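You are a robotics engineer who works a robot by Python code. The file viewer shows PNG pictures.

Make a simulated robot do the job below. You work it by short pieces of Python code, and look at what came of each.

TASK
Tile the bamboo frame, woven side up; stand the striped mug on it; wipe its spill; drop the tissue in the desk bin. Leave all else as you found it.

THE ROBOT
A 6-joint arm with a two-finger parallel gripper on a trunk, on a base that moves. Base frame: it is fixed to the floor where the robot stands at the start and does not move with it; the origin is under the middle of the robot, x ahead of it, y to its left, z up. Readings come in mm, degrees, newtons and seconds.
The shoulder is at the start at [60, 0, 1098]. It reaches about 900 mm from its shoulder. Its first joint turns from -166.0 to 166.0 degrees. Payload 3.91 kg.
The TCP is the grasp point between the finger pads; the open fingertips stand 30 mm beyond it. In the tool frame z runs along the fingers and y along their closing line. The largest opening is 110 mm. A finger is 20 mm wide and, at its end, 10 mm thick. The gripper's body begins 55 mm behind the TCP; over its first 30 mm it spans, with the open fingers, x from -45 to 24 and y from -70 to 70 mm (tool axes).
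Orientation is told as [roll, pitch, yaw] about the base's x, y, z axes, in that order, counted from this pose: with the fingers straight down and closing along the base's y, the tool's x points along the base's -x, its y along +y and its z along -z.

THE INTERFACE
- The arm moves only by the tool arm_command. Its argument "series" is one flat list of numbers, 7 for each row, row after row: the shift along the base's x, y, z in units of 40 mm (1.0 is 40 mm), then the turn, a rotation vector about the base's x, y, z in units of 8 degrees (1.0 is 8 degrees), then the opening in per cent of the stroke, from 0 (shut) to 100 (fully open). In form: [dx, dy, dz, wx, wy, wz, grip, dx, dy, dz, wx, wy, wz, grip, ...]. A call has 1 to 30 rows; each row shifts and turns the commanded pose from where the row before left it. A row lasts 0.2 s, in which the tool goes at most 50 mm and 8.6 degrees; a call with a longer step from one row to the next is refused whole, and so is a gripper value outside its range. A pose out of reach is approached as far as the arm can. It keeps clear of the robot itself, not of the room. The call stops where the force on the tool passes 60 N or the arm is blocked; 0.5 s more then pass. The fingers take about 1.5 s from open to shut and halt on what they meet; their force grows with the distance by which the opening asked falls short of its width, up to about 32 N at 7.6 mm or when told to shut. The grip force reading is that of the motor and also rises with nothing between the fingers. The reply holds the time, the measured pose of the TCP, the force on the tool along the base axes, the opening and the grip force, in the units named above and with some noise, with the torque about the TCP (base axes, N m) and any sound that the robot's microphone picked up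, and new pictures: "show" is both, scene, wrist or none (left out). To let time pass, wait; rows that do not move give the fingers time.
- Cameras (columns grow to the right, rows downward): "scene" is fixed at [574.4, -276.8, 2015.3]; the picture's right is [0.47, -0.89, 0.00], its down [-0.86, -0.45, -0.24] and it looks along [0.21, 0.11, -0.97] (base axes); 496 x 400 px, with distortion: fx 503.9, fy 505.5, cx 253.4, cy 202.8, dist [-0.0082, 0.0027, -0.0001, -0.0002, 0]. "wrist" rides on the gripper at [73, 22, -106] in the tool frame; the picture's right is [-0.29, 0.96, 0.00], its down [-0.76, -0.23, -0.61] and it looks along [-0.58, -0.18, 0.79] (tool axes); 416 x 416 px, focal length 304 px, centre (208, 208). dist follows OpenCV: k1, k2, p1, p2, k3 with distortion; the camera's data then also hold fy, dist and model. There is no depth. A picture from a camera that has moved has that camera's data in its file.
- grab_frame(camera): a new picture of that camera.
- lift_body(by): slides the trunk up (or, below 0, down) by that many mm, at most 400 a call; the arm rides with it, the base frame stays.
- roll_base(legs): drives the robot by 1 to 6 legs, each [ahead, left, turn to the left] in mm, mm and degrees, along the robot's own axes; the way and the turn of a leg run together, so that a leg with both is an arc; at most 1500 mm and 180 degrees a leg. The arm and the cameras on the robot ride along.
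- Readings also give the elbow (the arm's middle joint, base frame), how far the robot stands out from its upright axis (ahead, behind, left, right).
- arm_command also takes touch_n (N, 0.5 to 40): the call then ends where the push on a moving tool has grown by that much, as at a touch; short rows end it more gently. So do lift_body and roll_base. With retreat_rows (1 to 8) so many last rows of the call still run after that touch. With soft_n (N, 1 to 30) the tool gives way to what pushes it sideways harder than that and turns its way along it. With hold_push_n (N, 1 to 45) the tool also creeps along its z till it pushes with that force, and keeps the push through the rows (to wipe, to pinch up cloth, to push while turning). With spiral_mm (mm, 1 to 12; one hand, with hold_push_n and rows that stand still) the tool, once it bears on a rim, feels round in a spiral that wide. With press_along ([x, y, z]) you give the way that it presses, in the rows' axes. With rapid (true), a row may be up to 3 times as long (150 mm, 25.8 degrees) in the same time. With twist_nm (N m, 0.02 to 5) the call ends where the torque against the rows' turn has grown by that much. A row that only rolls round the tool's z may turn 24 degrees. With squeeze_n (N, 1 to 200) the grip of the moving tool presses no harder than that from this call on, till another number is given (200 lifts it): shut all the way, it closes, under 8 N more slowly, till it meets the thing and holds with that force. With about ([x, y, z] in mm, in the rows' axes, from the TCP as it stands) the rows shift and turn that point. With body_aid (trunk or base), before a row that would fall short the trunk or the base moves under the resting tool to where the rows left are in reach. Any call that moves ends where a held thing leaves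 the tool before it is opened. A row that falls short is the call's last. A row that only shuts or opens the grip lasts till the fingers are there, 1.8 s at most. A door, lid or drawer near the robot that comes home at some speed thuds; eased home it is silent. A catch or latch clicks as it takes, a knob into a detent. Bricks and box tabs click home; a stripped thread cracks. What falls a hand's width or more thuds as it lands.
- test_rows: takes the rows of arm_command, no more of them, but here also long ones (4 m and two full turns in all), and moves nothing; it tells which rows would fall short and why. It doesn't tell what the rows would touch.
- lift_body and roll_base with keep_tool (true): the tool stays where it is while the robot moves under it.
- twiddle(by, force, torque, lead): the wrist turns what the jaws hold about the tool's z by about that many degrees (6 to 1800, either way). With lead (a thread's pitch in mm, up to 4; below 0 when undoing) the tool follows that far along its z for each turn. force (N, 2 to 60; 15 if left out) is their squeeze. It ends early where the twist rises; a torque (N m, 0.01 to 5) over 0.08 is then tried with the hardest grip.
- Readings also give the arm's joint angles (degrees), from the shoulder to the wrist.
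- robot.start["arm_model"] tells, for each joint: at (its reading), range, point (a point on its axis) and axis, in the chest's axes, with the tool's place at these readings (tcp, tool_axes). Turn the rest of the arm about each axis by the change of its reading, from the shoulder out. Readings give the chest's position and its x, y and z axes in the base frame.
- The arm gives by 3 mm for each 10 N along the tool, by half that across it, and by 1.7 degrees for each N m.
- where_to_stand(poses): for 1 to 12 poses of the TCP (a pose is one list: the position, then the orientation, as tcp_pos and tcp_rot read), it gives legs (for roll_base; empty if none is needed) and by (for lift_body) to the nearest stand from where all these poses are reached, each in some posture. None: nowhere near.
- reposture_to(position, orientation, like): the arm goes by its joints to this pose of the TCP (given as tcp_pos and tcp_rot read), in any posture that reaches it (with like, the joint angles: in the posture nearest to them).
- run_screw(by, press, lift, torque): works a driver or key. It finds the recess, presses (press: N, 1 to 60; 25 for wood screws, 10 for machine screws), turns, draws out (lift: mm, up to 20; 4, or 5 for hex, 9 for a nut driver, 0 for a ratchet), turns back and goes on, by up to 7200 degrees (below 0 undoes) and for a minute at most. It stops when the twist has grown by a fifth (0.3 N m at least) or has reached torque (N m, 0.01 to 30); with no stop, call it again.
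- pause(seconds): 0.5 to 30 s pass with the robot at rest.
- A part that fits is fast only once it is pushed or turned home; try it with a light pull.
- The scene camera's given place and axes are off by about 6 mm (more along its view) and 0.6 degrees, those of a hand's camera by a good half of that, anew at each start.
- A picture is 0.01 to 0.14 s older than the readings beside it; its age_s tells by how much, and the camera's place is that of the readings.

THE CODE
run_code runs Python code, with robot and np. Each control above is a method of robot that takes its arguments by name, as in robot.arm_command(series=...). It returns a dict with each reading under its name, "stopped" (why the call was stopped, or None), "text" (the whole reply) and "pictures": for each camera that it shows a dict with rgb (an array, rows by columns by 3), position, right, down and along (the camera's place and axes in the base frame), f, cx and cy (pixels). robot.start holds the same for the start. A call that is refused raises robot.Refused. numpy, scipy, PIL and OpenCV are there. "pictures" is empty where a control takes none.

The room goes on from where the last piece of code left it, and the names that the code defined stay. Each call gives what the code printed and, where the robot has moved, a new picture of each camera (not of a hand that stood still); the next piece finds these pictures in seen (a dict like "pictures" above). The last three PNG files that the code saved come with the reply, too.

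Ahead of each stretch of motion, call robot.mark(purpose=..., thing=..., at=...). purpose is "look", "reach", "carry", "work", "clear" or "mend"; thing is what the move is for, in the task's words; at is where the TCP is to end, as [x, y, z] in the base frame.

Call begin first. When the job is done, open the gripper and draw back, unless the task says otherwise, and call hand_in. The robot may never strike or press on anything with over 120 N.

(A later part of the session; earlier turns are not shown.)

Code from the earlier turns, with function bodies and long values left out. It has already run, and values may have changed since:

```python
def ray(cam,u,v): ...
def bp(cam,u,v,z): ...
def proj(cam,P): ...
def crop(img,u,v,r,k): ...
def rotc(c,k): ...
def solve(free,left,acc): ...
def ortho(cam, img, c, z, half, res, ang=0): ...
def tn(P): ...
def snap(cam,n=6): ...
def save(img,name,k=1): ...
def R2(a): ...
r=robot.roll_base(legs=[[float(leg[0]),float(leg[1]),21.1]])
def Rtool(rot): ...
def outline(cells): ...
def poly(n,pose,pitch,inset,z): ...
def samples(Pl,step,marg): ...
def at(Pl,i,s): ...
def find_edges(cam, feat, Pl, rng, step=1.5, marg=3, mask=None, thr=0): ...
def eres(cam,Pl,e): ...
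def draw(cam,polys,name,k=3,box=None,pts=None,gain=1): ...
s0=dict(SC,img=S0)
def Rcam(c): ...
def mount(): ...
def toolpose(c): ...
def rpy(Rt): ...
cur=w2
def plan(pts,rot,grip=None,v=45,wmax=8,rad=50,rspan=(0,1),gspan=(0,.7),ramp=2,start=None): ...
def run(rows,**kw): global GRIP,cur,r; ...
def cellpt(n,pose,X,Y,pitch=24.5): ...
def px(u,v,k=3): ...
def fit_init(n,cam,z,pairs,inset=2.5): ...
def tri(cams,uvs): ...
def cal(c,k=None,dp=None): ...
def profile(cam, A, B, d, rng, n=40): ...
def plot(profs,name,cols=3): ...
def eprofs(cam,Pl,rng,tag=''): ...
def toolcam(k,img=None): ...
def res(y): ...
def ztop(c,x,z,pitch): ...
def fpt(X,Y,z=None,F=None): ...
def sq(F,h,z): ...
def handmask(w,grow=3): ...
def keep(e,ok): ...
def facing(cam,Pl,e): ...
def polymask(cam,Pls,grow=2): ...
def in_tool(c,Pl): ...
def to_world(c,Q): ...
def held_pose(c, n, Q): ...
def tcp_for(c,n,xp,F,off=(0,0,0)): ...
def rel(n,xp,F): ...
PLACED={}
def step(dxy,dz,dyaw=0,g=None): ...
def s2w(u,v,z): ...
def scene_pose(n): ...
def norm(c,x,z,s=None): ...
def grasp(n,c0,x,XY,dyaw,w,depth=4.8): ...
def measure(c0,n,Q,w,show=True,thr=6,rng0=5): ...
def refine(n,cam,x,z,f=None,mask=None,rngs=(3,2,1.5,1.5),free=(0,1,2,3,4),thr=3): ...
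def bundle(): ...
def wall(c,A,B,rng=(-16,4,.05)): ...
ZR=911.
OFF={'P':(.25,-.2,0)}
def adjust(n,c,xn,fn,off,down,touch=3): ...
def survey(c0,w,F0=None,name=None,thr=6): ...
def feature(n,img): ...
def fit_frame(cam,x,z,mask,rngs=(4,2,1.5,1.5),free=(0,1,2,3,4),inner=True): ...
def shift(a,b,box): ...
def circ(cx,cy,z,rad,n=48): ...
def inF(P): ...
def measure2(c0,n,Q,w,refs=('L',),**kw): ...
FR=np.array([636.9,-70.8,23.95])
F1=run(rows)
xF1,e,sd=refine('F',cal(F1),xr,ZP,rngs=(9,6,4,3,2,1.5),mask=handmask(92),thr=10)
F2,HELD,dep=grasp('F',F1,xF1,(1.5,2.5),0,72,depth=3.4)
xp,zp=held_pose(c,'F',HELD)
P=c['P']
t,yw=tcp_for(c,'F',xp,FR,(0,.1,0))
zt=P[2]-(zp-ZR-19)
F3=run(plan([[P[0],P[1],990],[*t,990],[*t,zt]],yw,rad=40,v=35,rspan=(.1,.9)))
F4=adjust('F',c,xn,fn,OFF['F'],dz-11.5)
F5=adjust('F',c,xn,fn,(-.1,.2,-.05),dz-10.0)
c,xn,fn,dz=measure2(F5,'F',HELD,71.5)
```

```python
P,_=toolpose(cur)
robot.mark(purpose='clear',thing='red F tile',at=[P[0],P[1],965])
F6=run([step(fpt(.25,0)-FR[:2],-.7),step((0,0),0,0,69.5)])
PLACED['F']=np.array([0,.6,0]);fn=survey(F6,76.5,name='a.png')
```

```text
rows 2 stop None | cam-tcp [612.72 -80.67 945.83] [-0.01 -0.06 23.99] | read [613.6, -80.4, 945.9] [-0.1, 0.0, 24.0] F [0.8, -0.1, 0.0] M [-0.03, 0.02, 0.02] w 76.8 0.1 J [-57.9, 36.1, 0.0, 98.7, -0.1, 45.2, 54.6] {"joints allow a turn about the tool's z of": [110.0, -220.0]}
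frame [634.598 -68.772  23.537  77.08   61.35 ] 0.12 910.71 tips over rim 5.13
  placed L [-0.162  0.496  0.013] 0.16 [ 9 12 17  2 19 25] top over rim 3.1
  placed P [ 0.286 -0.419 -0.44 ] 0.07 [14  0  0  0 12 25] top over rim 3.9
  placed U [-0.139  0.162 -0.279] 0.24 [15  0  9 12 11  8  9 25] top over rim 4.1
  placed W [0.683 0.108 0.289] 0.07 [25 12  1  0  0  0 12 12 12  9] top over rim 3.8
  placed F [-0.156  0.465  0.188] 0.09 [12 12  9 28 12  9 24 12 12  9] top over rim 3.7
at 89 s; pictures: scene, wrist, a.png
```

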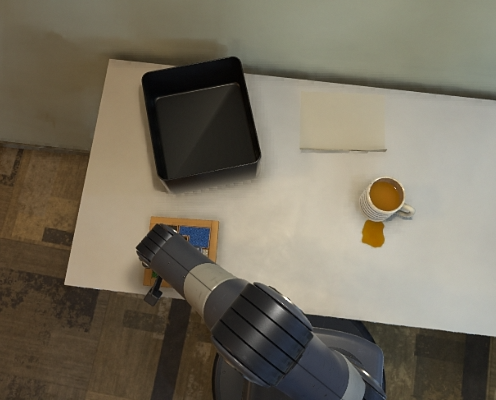

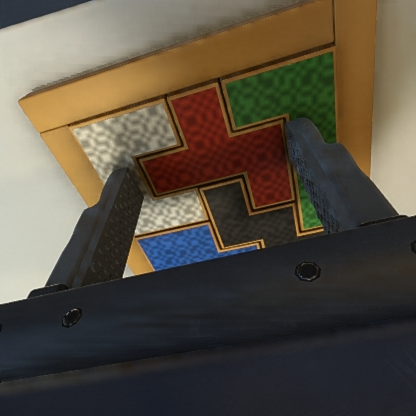

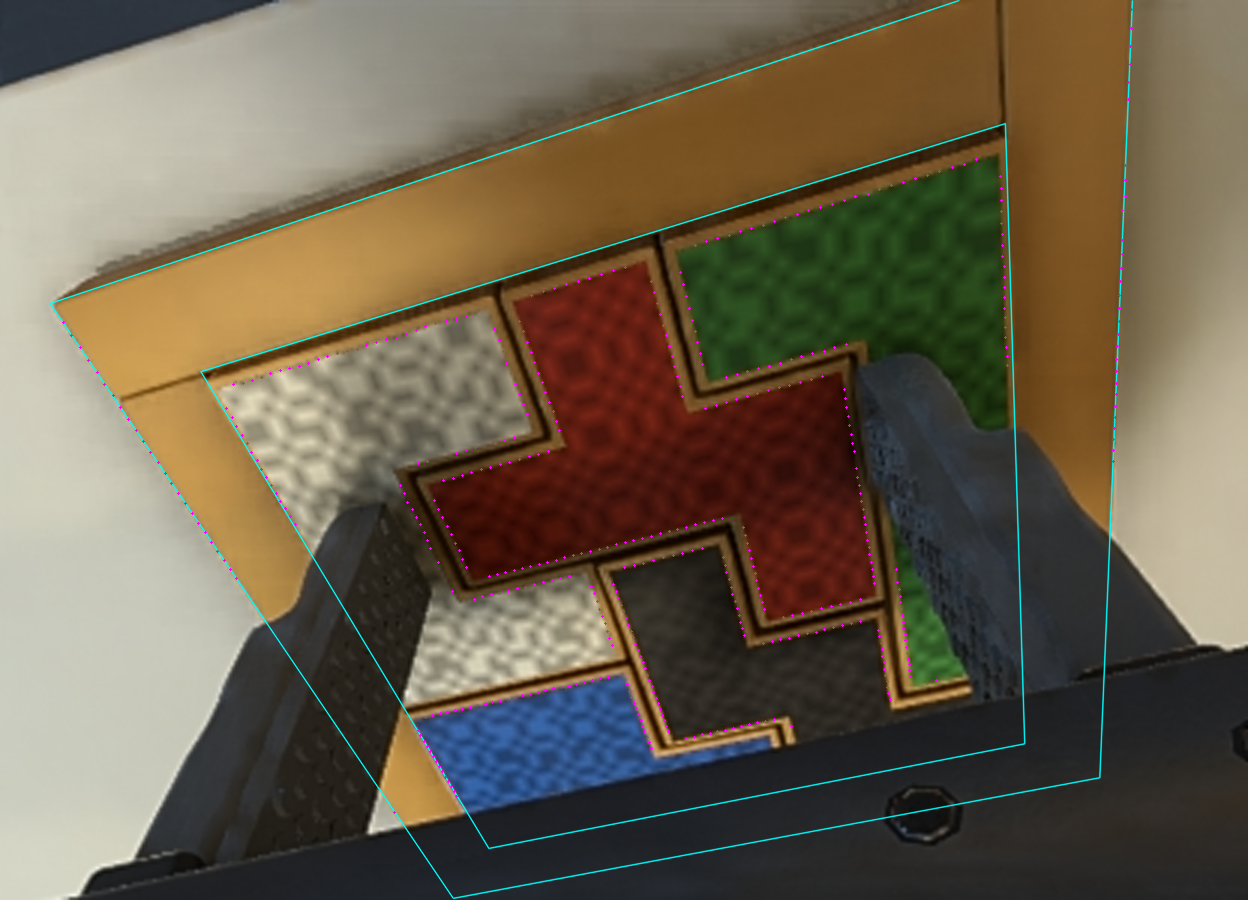

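```python
FR=np.array([635.,-68.8,23.6])
M0=s2w(385.6,193.2,996)[:2]+[3,0];print(M0)
P,_=toolpose(cur)
robot.mark(purpose='reach',thing='striped mug',at=[*M0,965])
rows=plan([[P[0],P[1],1040],[M0[0]-14,M0[1]+18,1068]],-60,grip=100,rad=70,rspan=(.15,.95),gspan=(.1,.6))
print(robot.test_rows(series=rows.ravel().tolist())['text'])
M1=run(rows,squeeze_n=200)
draw(cal(M1),[circ(*M0,996,40),circ(*M0,898.6,40)],'a.png',3,(0,0,416,300));
```

```text
[ 936.864 -402.937]
every row is in reach
rows 16 stop None | cam-tcp [ 923.72 -385.08 1067.6 ] [  0.02   0.11 -60.01] | read [921.3, -385.0, 1068.1] [0.1, 0.1, -59.9] F [-0.6, 0.0, -0.2] M [-0.01, 0.0, -0.03] w 107.9 0.1 J [6.9, 22.5, 0.0, 93.2, 0.1, 64.3, 73.6] {"joints allow a turn about the tool's z of": [90.0, -240.0]}
at 93 s; pictures: scene, wrist, a.png
```

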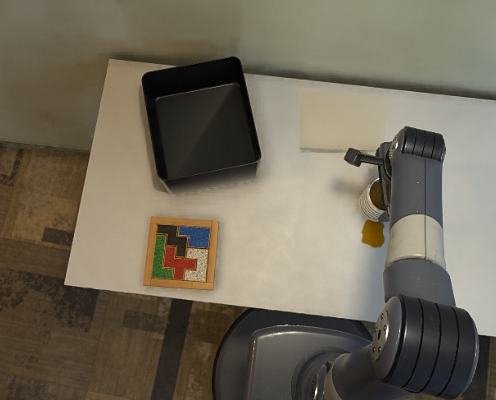

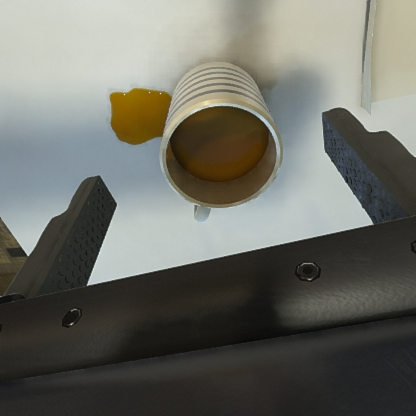

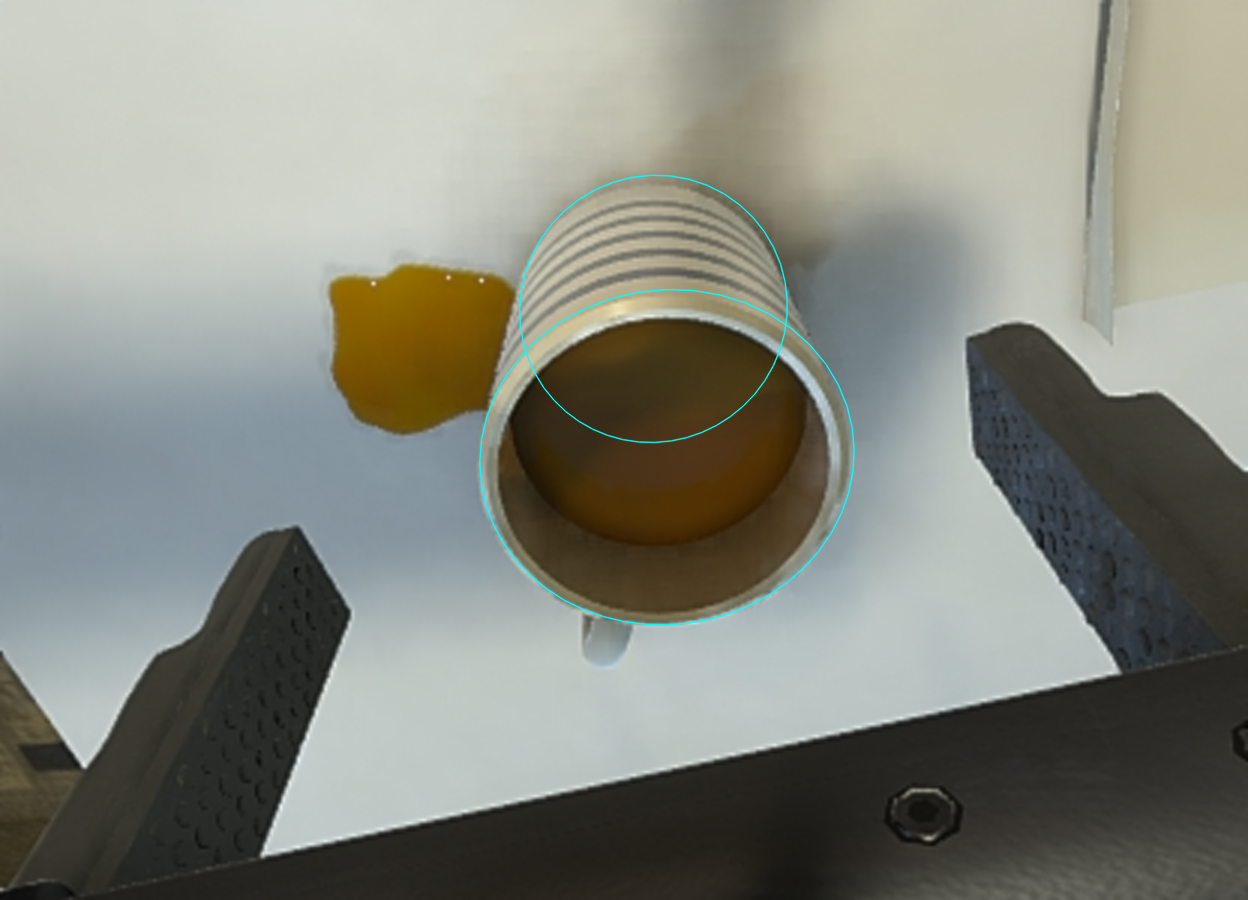

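```python
M0=M0+[0,0]
rows=plan([[*M0,1035],[*M0,966]],-60,v=25,rad=15)
M2=run(np.vstack([rows,[0,0,0,0,0,0,100],[0,0,0,0,0,0,0],[0]*7]))
save(M2['img'][:300],'a.png',3)
```

```text
rows 10 stop None | cam-tcp [ 937.88 -401.57  966.4 ] [  0.02   0.11 -59.97] | read [936.9, -401.8, 967.5] [0.0, 0.0, -59.9] F [-1.3, -0.4, 0.2] M [-0.01, -0.03, 0.02] w 79.1 32.2 J [9.7, 34.1, 0.0, 97.3, 0.0, 48.7, 70.9] {'mean force': [-0.76, -0.53, 0.72], "joints allow a turn about the tool's z of": [100.0, -240.0]}
at 96 s; pictures: scene, wrist, a.png
```

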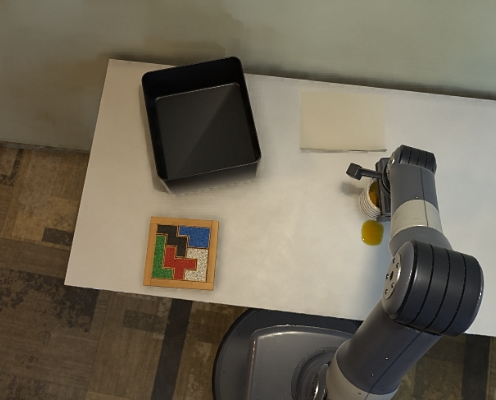

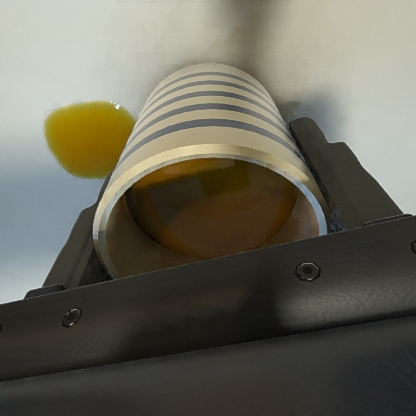

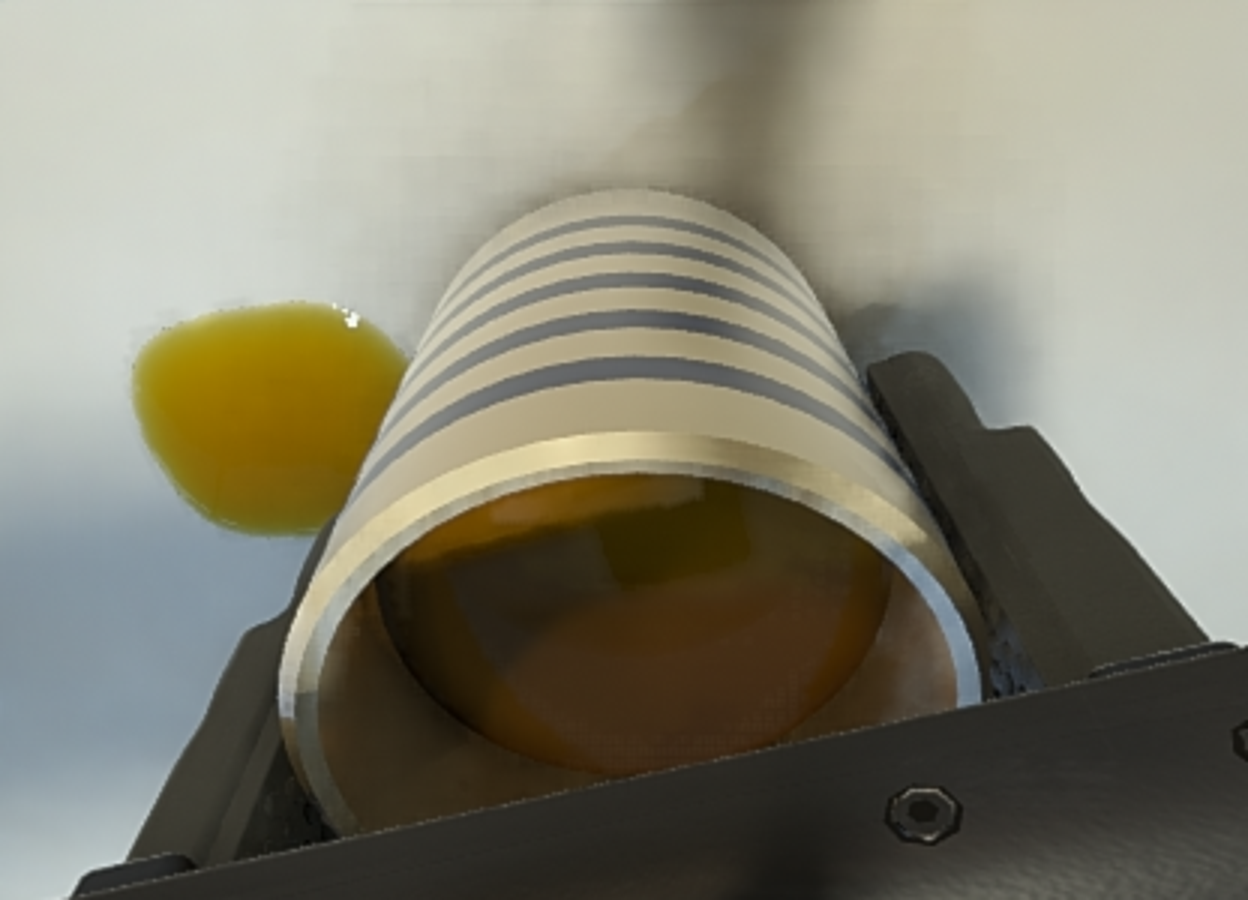

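```python
P,_=toolpose(cur);P=(P+np.array(r['tcp_pos']))/2
robot.mark(purpose='carry',thing='striped mug',at=[FR[0],FR[1],983])
rows=plan([[P[0],P[1],1022],[FR[0],FR[1],1022],[FR[0],FR[1],992]],None,v=26,rad=40,ramp=5,start=(P,toolpose(cur)[1]))
print(len(rows),robot.test_rows(series=rows.ravel().tolist())['text'])
M3=run(rows);save(M3['img'][:300],'a.png',3)
```

```text
25 every row is in reach
rows 25 stop None | cam-tcp [636.37 -66.32 990.39] [ -0.04   0.06 -60.01] | read [634.9, -65.4, 991.9] [0.0, 0.0, -59.9] F [0.0, 0.5, -5.1] M [0.01, -0.01, -0.06] w 79.1 31.7 J [-55.4, 33.0, 0.0, 93.5, 0.1, 53.5, 135.9] {"joints allow a turn about the tool's z of": [30.0, -300.0]}
at 101 s; pictures: scene, wrist, a.png
```

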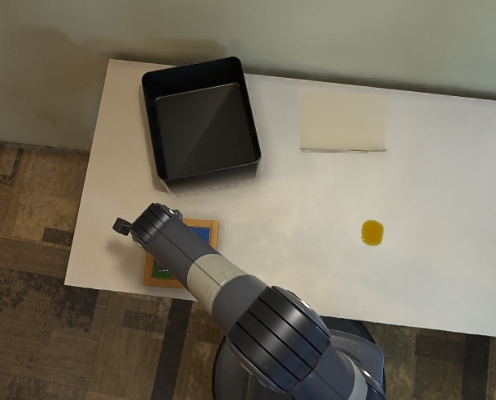

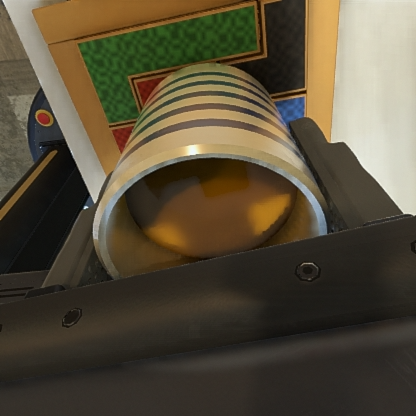

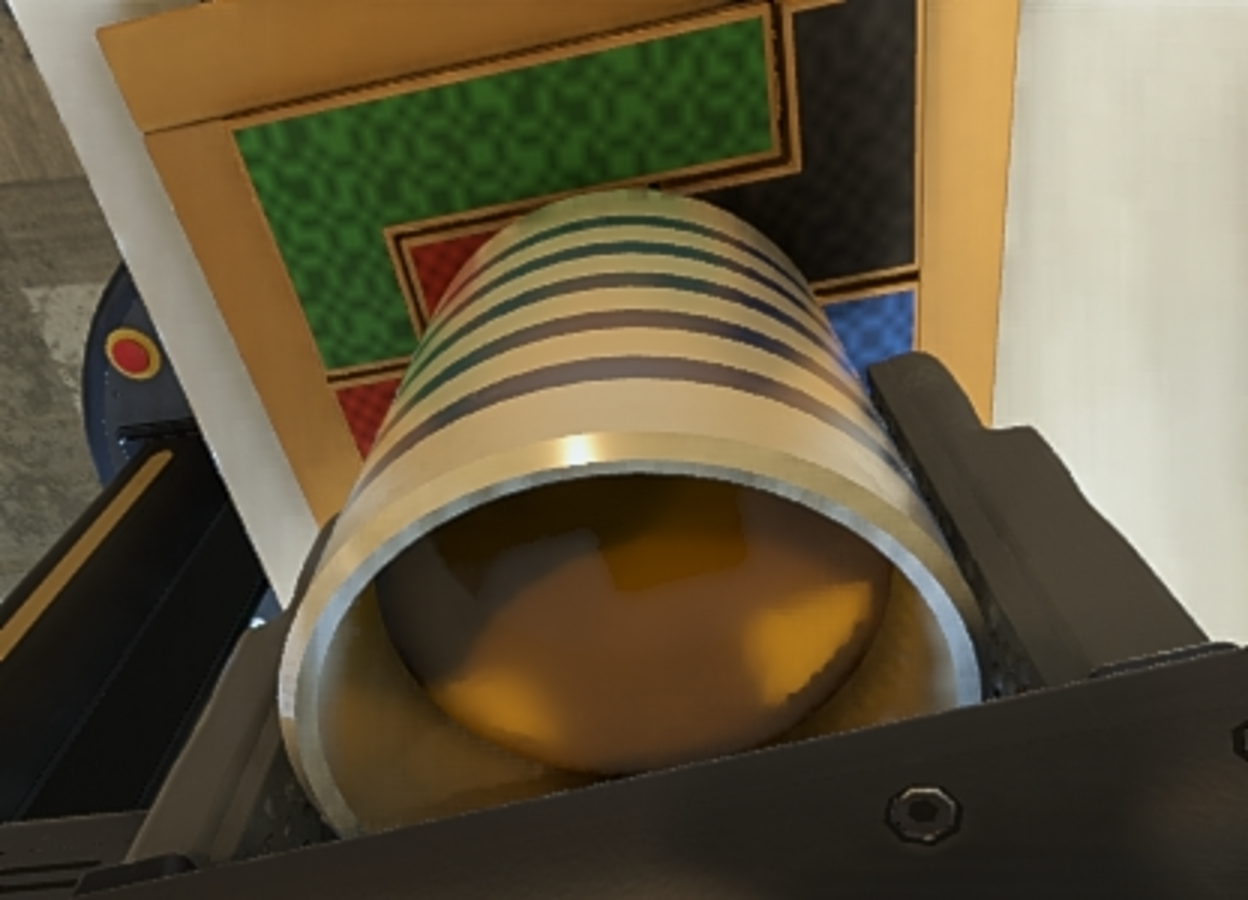

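```python
M4=run([step((-.4,-1.5),-2),step((-.3,-1.2),-2)]+[step((0,0),-1.2)]*10,touch_n=4)
s3=snap('scene')
print([s2w(u,v,898.6)[:2].round() for u,v in[(301,91),(385,95.5),(385,151),(301,151),(372,233)]])
cc=cal(M1)
print('flap foot',bp(cc,*px(1084,320),899),'flap top end',tri([dict(s0,position=s0['position']+[-6.5,-6,0]),cc],[(386.7,149),px(1113,344)]))
save(np.hstack([crop((M1['img']-120)*2.5+60,366,70,50,8),crop((s3['img']-130)*3+60,343,125,50,8)]),'a.png')
```

```text
rows 12 stop stopped in row 9: the force on the tool changed by as much as was asked; the commanded pose now lies on the row's line, as far along as the tool got | cam-tcp [635.9  -71.4  982.46] [ -0.04   0.   -59.96] | read [633.2, -71.3, 982.6] [0.0, 0.0, -59.9] F [-0.2, -0.2, -5.2] M [0.07, 0.03, 0.04] w 79.1 31.6 J [-55.4, 33.3, 0.0, 94.8, 0.1, 51.9, 135.9] {"joints allow a turn about the tool's z of": [30.0, -310.0], 'stopped in row 9': "the force on the tool changed by as much as was asked; the commanded pose now lies on the row's line, as far along as the tool got"}
[array([1106., -130.]), array([1190., -314.]), array([1061., -371.]), array([ 970., -197.]), array([ 870., -425.])]
flap foot [1062.856 -373.335  899.   ] flap top end (array([1050.845, -369.264,  937.262]), [0.8, 0.8])
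at 103 s; pictures: scene, wrist, a.png
```

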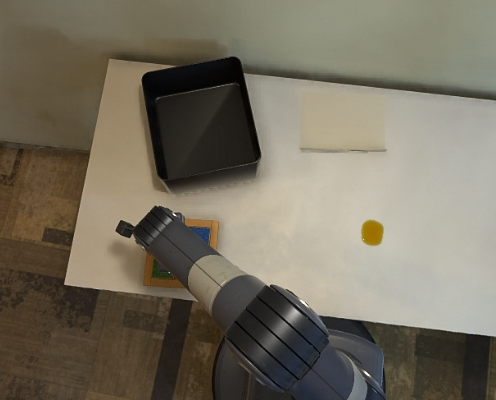

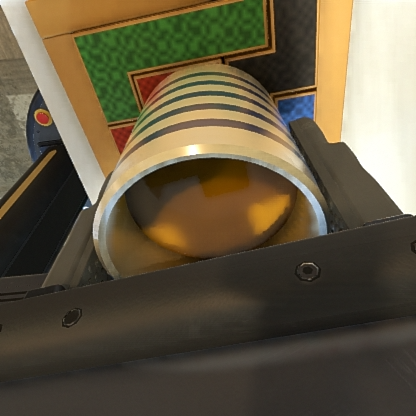

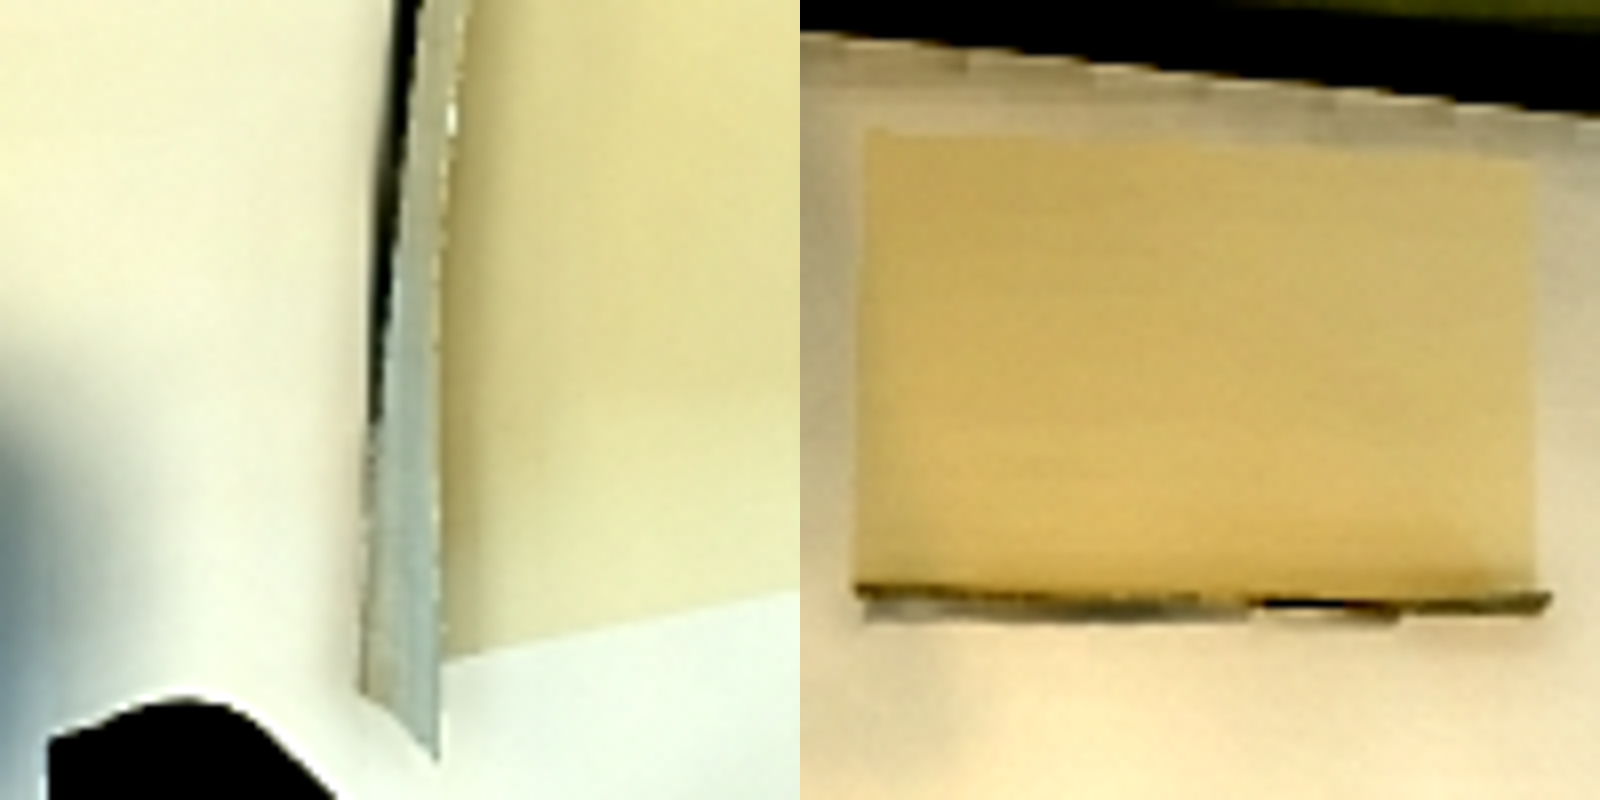

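```python
M5=run([step((0,0),-1.6),step((0,0),0)])
assert r['wrist_force'][2]>-3
P,_=toolpose(cur)
robot.mark(purpose='clear',thing='striped mug',at=[P[0],P[1],1070])
M6=run([step((0,0),0,0,100)])
assert r['width']>105
TG=np.array([1013.,-285.5])
robot.mark(purpose='reach',thing='tissue',at=[*TG,934])
rows=plan([[P[0],P[1],1055],[P[0],P[1],1090],[820,-250,1085],[TG[0]-10,TG[1],1045],[*TG,990]],-62.4,grip=48,rad=50,v=42,gspan=(.3,.8))
print(np.cumsum(rows[:6,:3],0)*40,robot.test_rows(series=rows.ravel().tolist())['text'])
T1=run(rows);save((T1['img'][:300]-60)*1.6,'a.png',3)
```

```text
rows 2 stop None | cam-tcp [635.91 -71.4  982.46] [ -0.04   0.01 -59.95] | read [633.2, -71.3, 982.6] [0.0, 0.0, -59.9] F [-1.4, -0.3, -1.1] M [0.04, 0.03, 0.0] w 79.1 32.1 J [-55.4, 33.3, 0.0, 94.7, 0.2, 51.9, 135.8] {"joints allow a turn about the tool's z of": [30.0, -310.0]}
rows 1 stop None | cam-tcp [634.12 -70.55 980.83] [ -0.03   0.11 -60.03] | read [633.8, -70.0, 981.7] [0.0, 0.0, -59.9] F [-0.6, 0.4, -0.1] M [0.01, 0.01, 0.0] w 109.7 0.0 J [-55.4, 33.5, 0.0, 94.7, 0.1, 51.8, 135.9] {'mean force': [-0.64, -0.22, -0.34], "joints allow a turn about the tool's z of": [30.0, -310.0]}
[[  0.236  -0.112   9.814]
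 [  0.933  -0.441  39.257]
 [  1.679  -0.794  78.519]
 [ 15.519 -14.169 106.22 ]
 [ 43.617 -41.429 108.034]
 [ 71.797 -68.769 107.269]] every row is in reach
rows 17 stop None | cam-tcp [1012.08 -285.4   989.79] [ -0.    -0.03 -62.36] | read [1013.0, -286.9, 990.0] [-0.2, -0.2, -62.2] F [0.7, 0.3, 0.6] M [-0.06, -0.04, 0.02] w 53.2 0.2 J [-1.5, 44.5, 0.0, 73.2, -0.2, 62.3, 84.5] {"joints allow a turn about the tool's z of": [80.0, -250.0]}
at 108 s; pictures: scene, wrist, a.png
```

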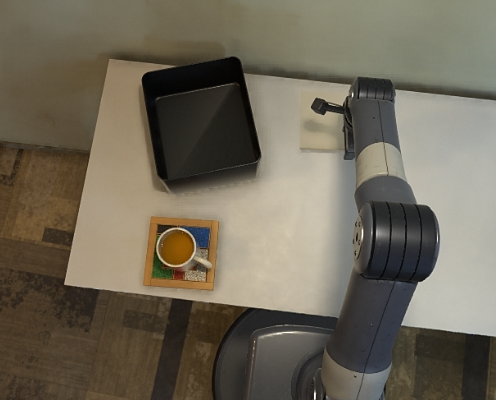

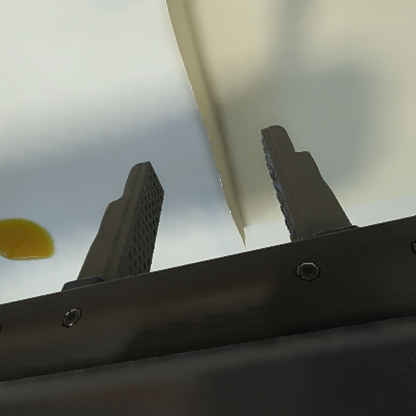

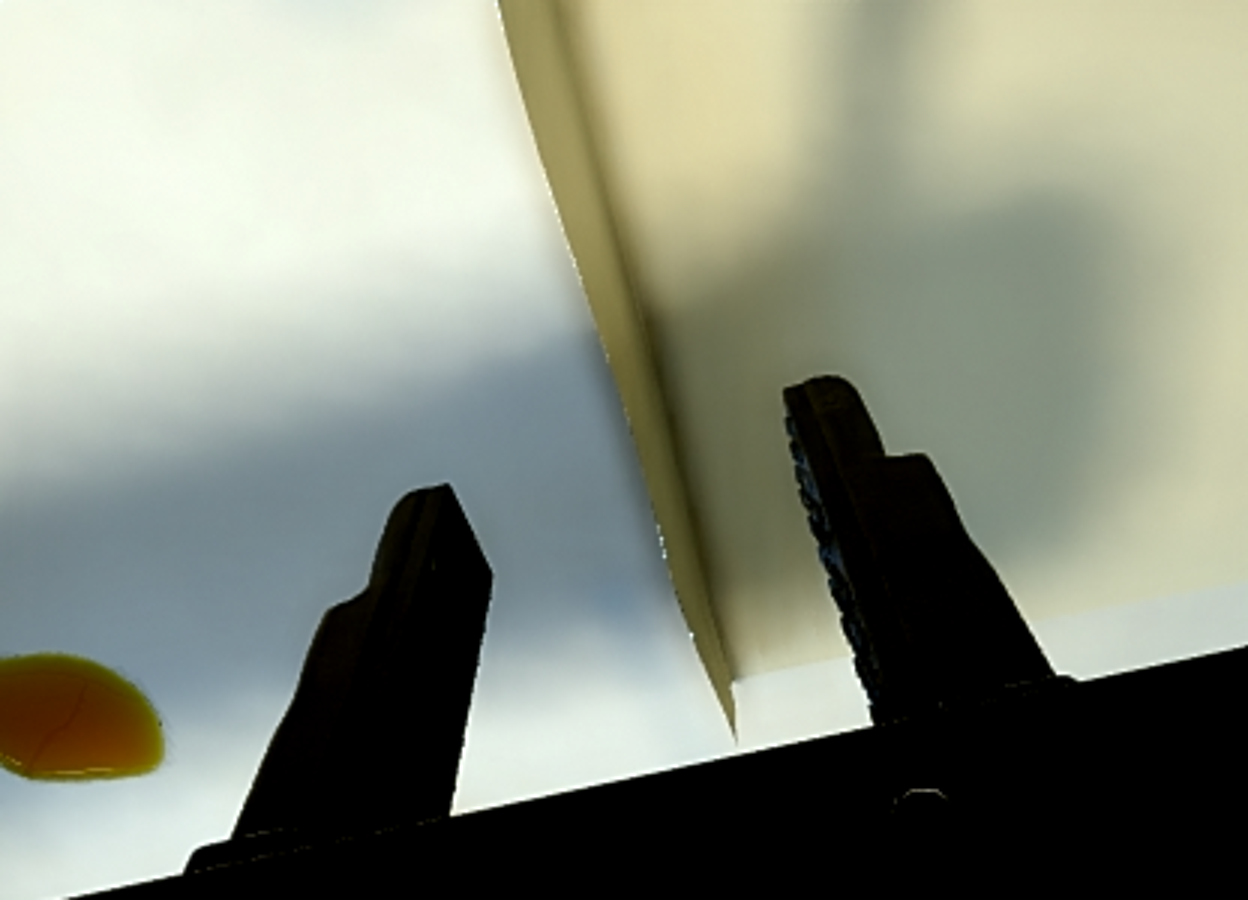

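```python
cc=cal(T1)
print('tip',tri([cc,cal(M1)],[px(736,745),px(1113,344)]))
print('foot',[in_tool(cc,bp(cc,*px(*q),899))[:2] for q in[(558,5),(610,190),(655,340),(690,500),(735,680)]])
print('top',[in_tool(cc,bp(cc,*px(*q),927))[:2] for q in[(497,5),(550,190),(600,340),(660,530),(736,745)]])
sp=[bp(cal(M2),*px(*q),899)[:2] for q in[(133,390),(200,315),(320,302),(400,350),(320,533),(230,530),(160,470)]];print(np.array(sp))
print([bp(cc,*px(*q),899)[:2] for q in[(50,653),(165,740),(60,780)]])
yel=(s3['img'][...,0]-s3['img'][...,2]>70);yel[:210]=0;yel[:,:350]=0;yel[260:]=0;yel[:,400:]=0
vv,uu=np.nonzero(yel);Q=np.array([s2w(u,v,898.6)[:2]+[3,0] for u,v in zip(uu,vv)]);SPC=Q.mean(0);print(SPC,Q.min(0),Q.max(0))
```

```text
tip (array([1057.418, -371.058,  927.57 ]), [0.1, 0.1])
foot [array([63.382,  6.739]), array([32.013,  6.54 ]), array([0.525, 6.929]), array([-40.21 ,   4.415]), array([-100.529,    2.244])]
top [array([67.272, -0.034]), array([40.715, -1.058]), array([13.832, -0.836]), array([-29.2  ,  -1.159]), array([-97.37 ,   0.327])]
[[ 843.177 -422.285]
 [ 856.701 -403.951]
 [ 878.435 -396.394]
 [ 893.611 -402.217]
 [ 879.953 -447.629]
 [ 860.807 -451.293]
 [ 847.032 -439.454]]
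[array([ 872.776, -398.718]), array([ 899.907, -427.894]), array([ 866.041, -451.96 ])]
[ 874.282 -424.113] [ 845.398 -449.679] [ 902.498 -397.578]
at 108 s; pictures: none, as the robot has not moved
```

```python
E=R2(np.radians(-62.4))@[0,1];Sd=R2(np.radians(-62.4))@[1,0];SPC=np.array([872.,-424.])
P,_=toolpose(cur);g=P[:2]+3*E
rows=plan([[*g,931]],-62.4,grip=30,v=20,gspan=(0,.6))
T2=run(np.vstack([rows,[0]*7,[0]*7]));save((T2['img'][:300]-40)*1.5,'a.png',3)
```

```text
rows 7 stop None | cam-tcp [1016.47 -283.8   930.95] [  0.11  -0.26 -62.43] | read [1016.3, -285.2, 931.2] [0.1, -0.3, -62.3] F [-0.1, 0.2, 1.2] M [0.01, -0.04, -0.02] w 1.6 31.9 J [-1.6, 50.4, 0.0, 74.4, -0.2, 54.9, 84.6] {'mean force': [0.65, -0.27, 1.55], "joints allow a turn about the tool's z of": [80.0, -250.0]}
at 111 s; pictures: scene, wrist, a.png
```

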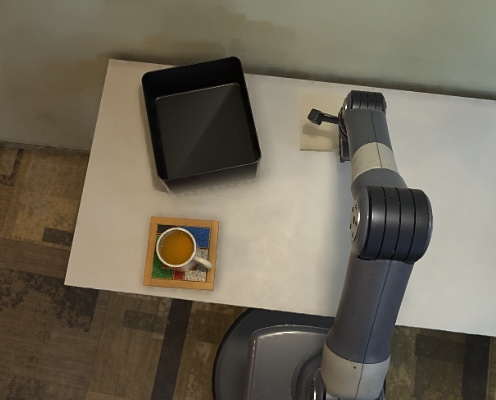

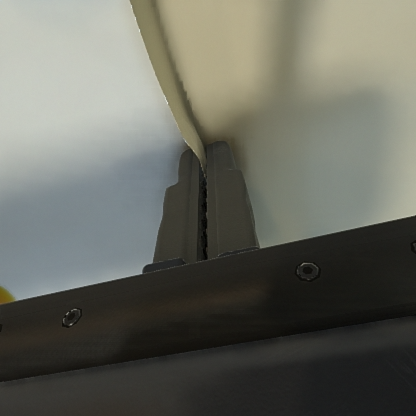

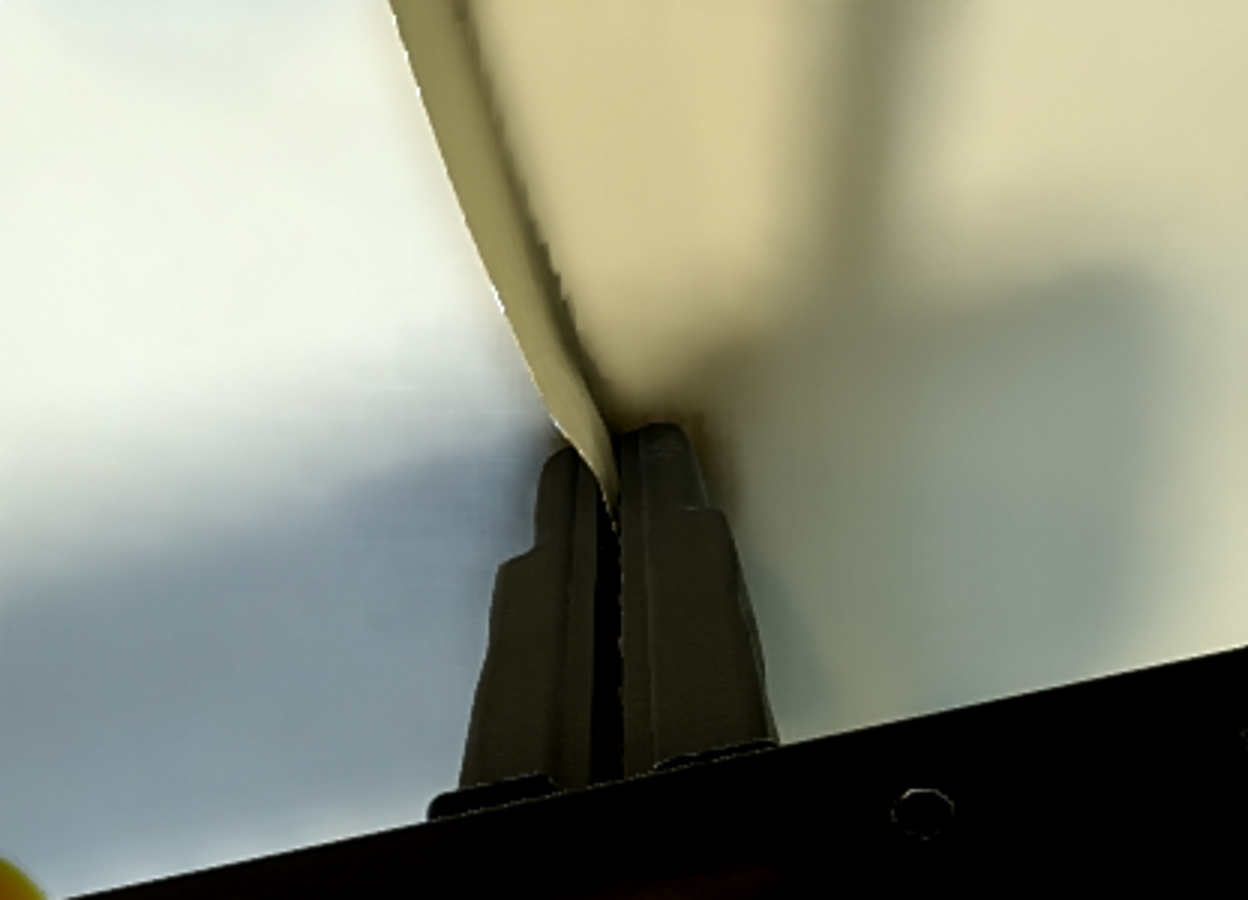

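```python
P,_=toolpose(cur);end=SPC-42*E
robot.mark(purpose='carry',thing='tissue',at=[*end,931])
rows=plan([[*(P[:2]-25*E+10*Sd),965],[*(SPC+60*E),968],[*(SPC-30*E),962],[*end,931.5]],None,v=26,rad=30,ramp=2.5)
print(robot.test_rows(series=rows.ravel().tolist()+step(-120*E,0))['text'])
T3=run(rows);save((T3['img'][:300]-40)*1.5,'a.png',3)
```

```text
every row is in reach
rows 13 stop None | cam-tcp [ 834.79 -443.74  931.28] [  0.19  -0.16 -62.37] | read [833.7, -444.9, 931.3] [0.2, -0.3, -62.3] F [-0.6, 0.1, 1.4] M [0.0, -0.05, 0.01] w 1.6 31.8 J [13.7, 27.9, 0.0, 119.0, -0.2, 32.8, 69.3] {"joints allow a turn about the tool's z of": [100.0, -240.0]}
at 114 s; pictures: scene, wrist, a.png
```

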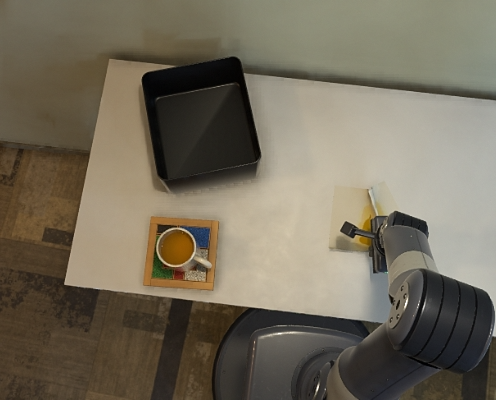

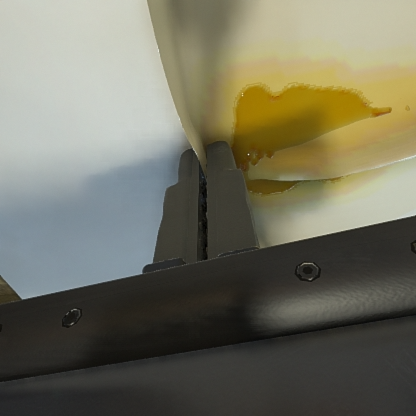

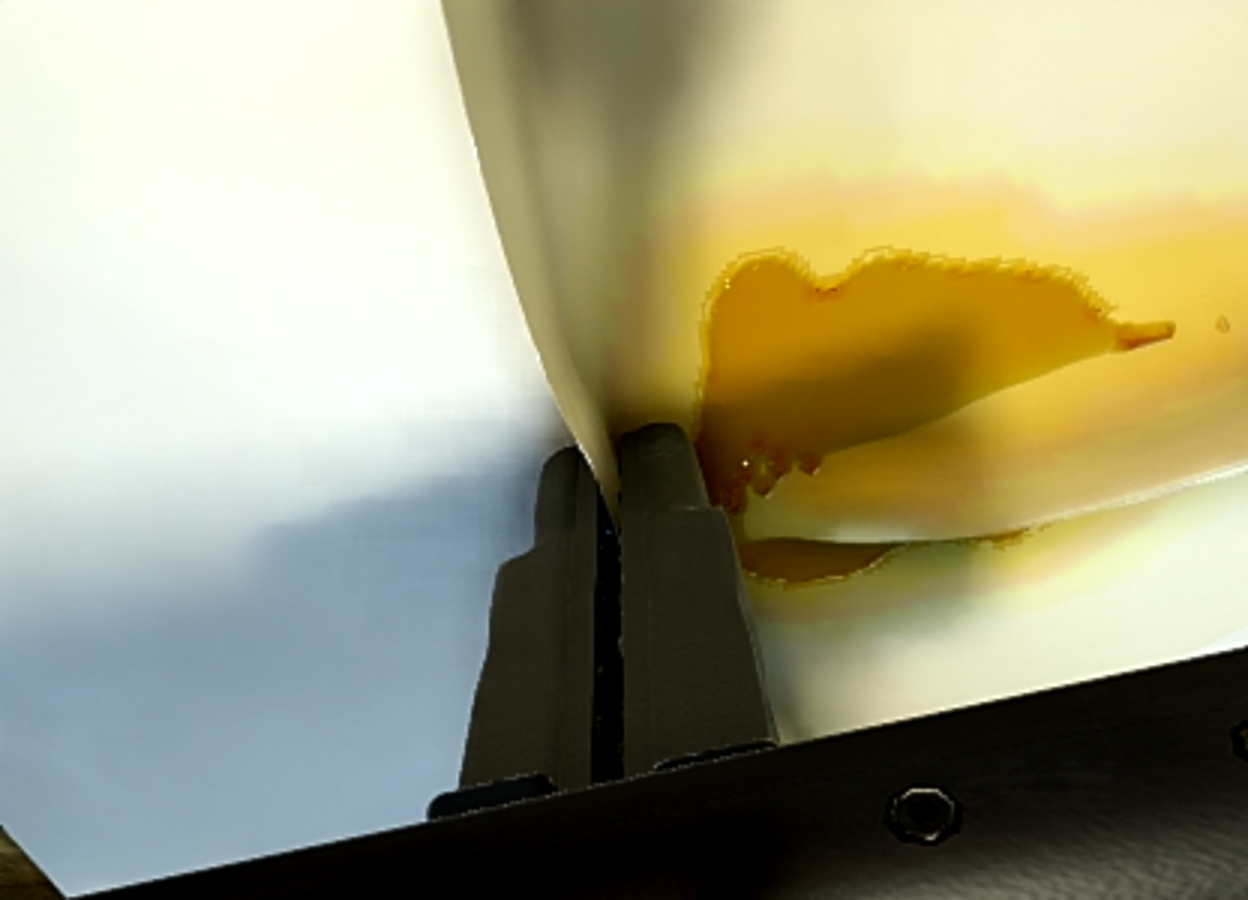

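```python
robot.mark(purpose='work',thing='spill',at=[*end,931])
def wait(s):
    global cur,r
    r=robot.pause(seconds=s);cur=snap('wrist');cur['r']=r;print(r['wrist_force']);return cur
T4=wait(2);T5=wait(2)
save(np.hstack([T4['img'][:260,140:],T5['img'][:260,140:]]),'a.png',3)
save(snap('scene')['img'][160:290,300:450],'b.png',7)
```

```text
[-0.2, 0.2, 0.9]
[0.6, 0.4, 1.4]
at 118 s; pictures: scene, wrist, a.png, b.png
```

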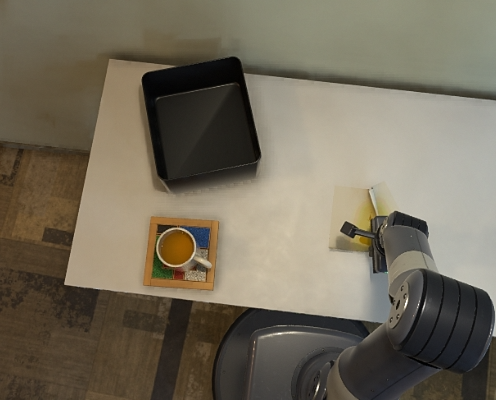

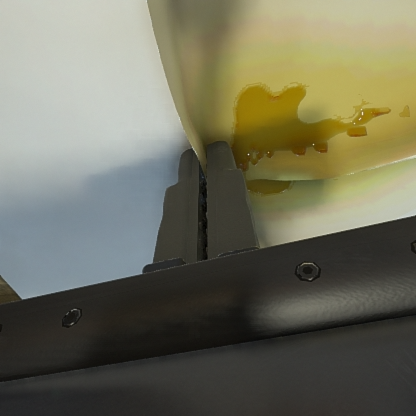

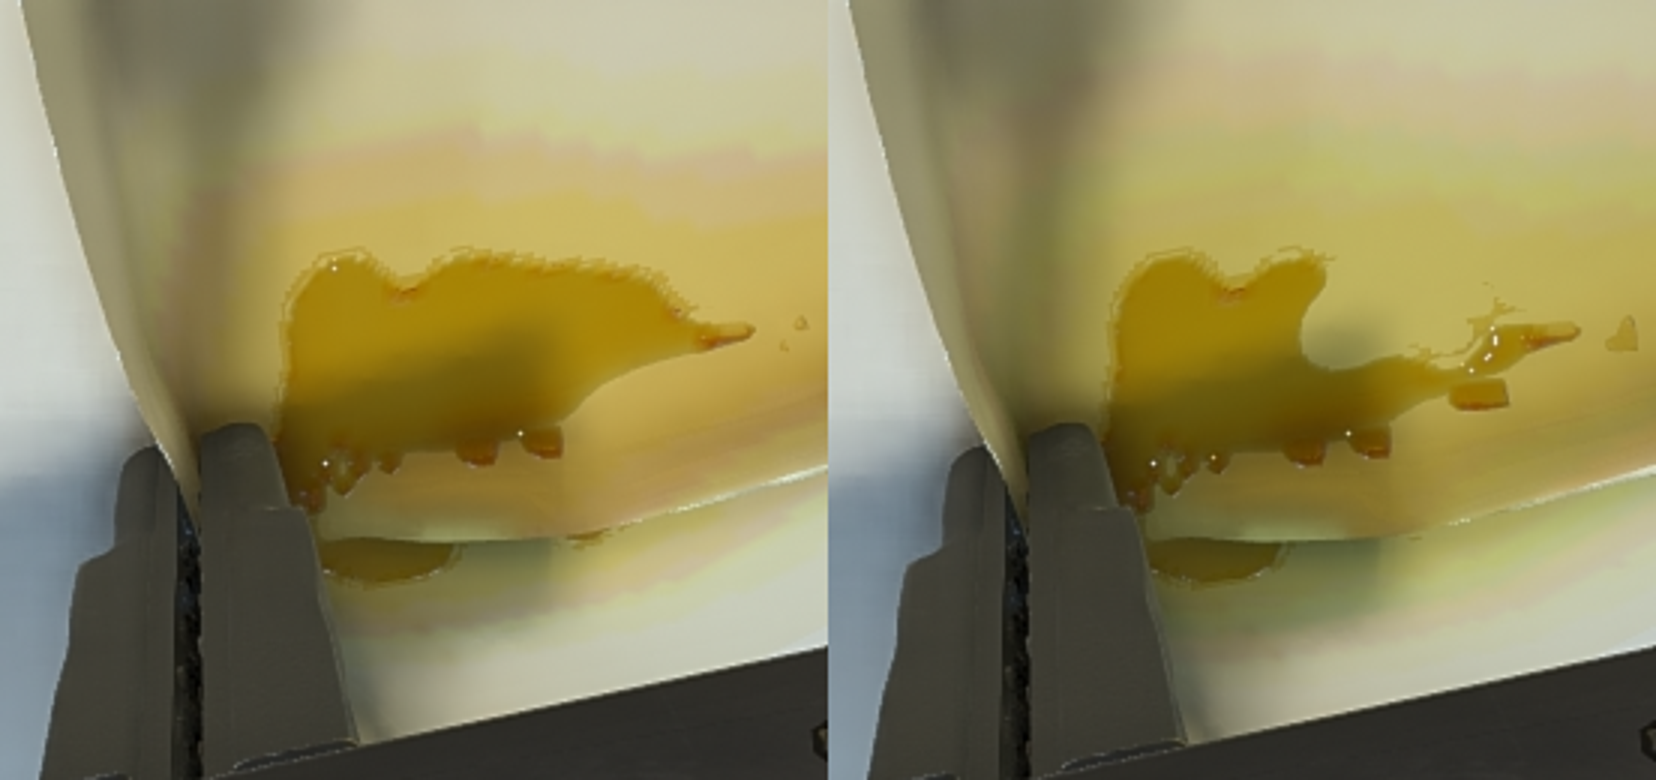

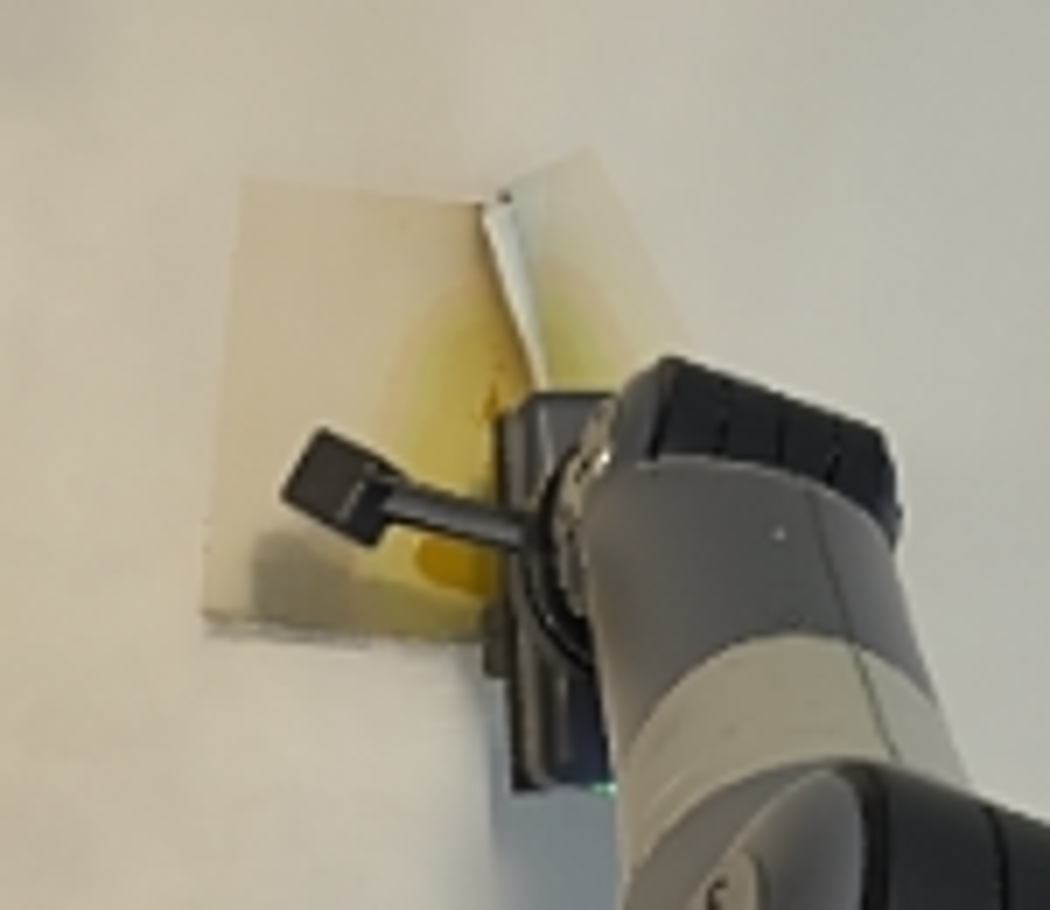

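```python
def stroke(ds,de,n,dz=0): return [step((ds*Sd+de*E)/n,dz/n)]*n
robot.mark(purpose='work',thing='spill',at=[*(end+60*Sd),931])
T6=run(stroke(60,0,10,-.5))
save(T6['img'][:300],'a.png',3)
save(snap('scene')['img'][160:290,300:450],'b.png',7)
```

```text
rows 10 stop None | cam-tcp [ 862.72 -497.47  930.05] [  0.18  -0.05 -62.34] | read [861.0, -497.2, 931.0] [0.1, -0.2, -62.3] F [-0.6, 1.2, 0.7] M [0.06, 0.02, 0.02] w 1.6 31.9 J [23.5, 30.4, 0.0, 114.1, 0.1, 35.3, 59.3] {"joints allow a turn about the tool's z of": [110.0, -230.0]}
at 120 s; pictures: scene, wrist, a.png, b.png
```

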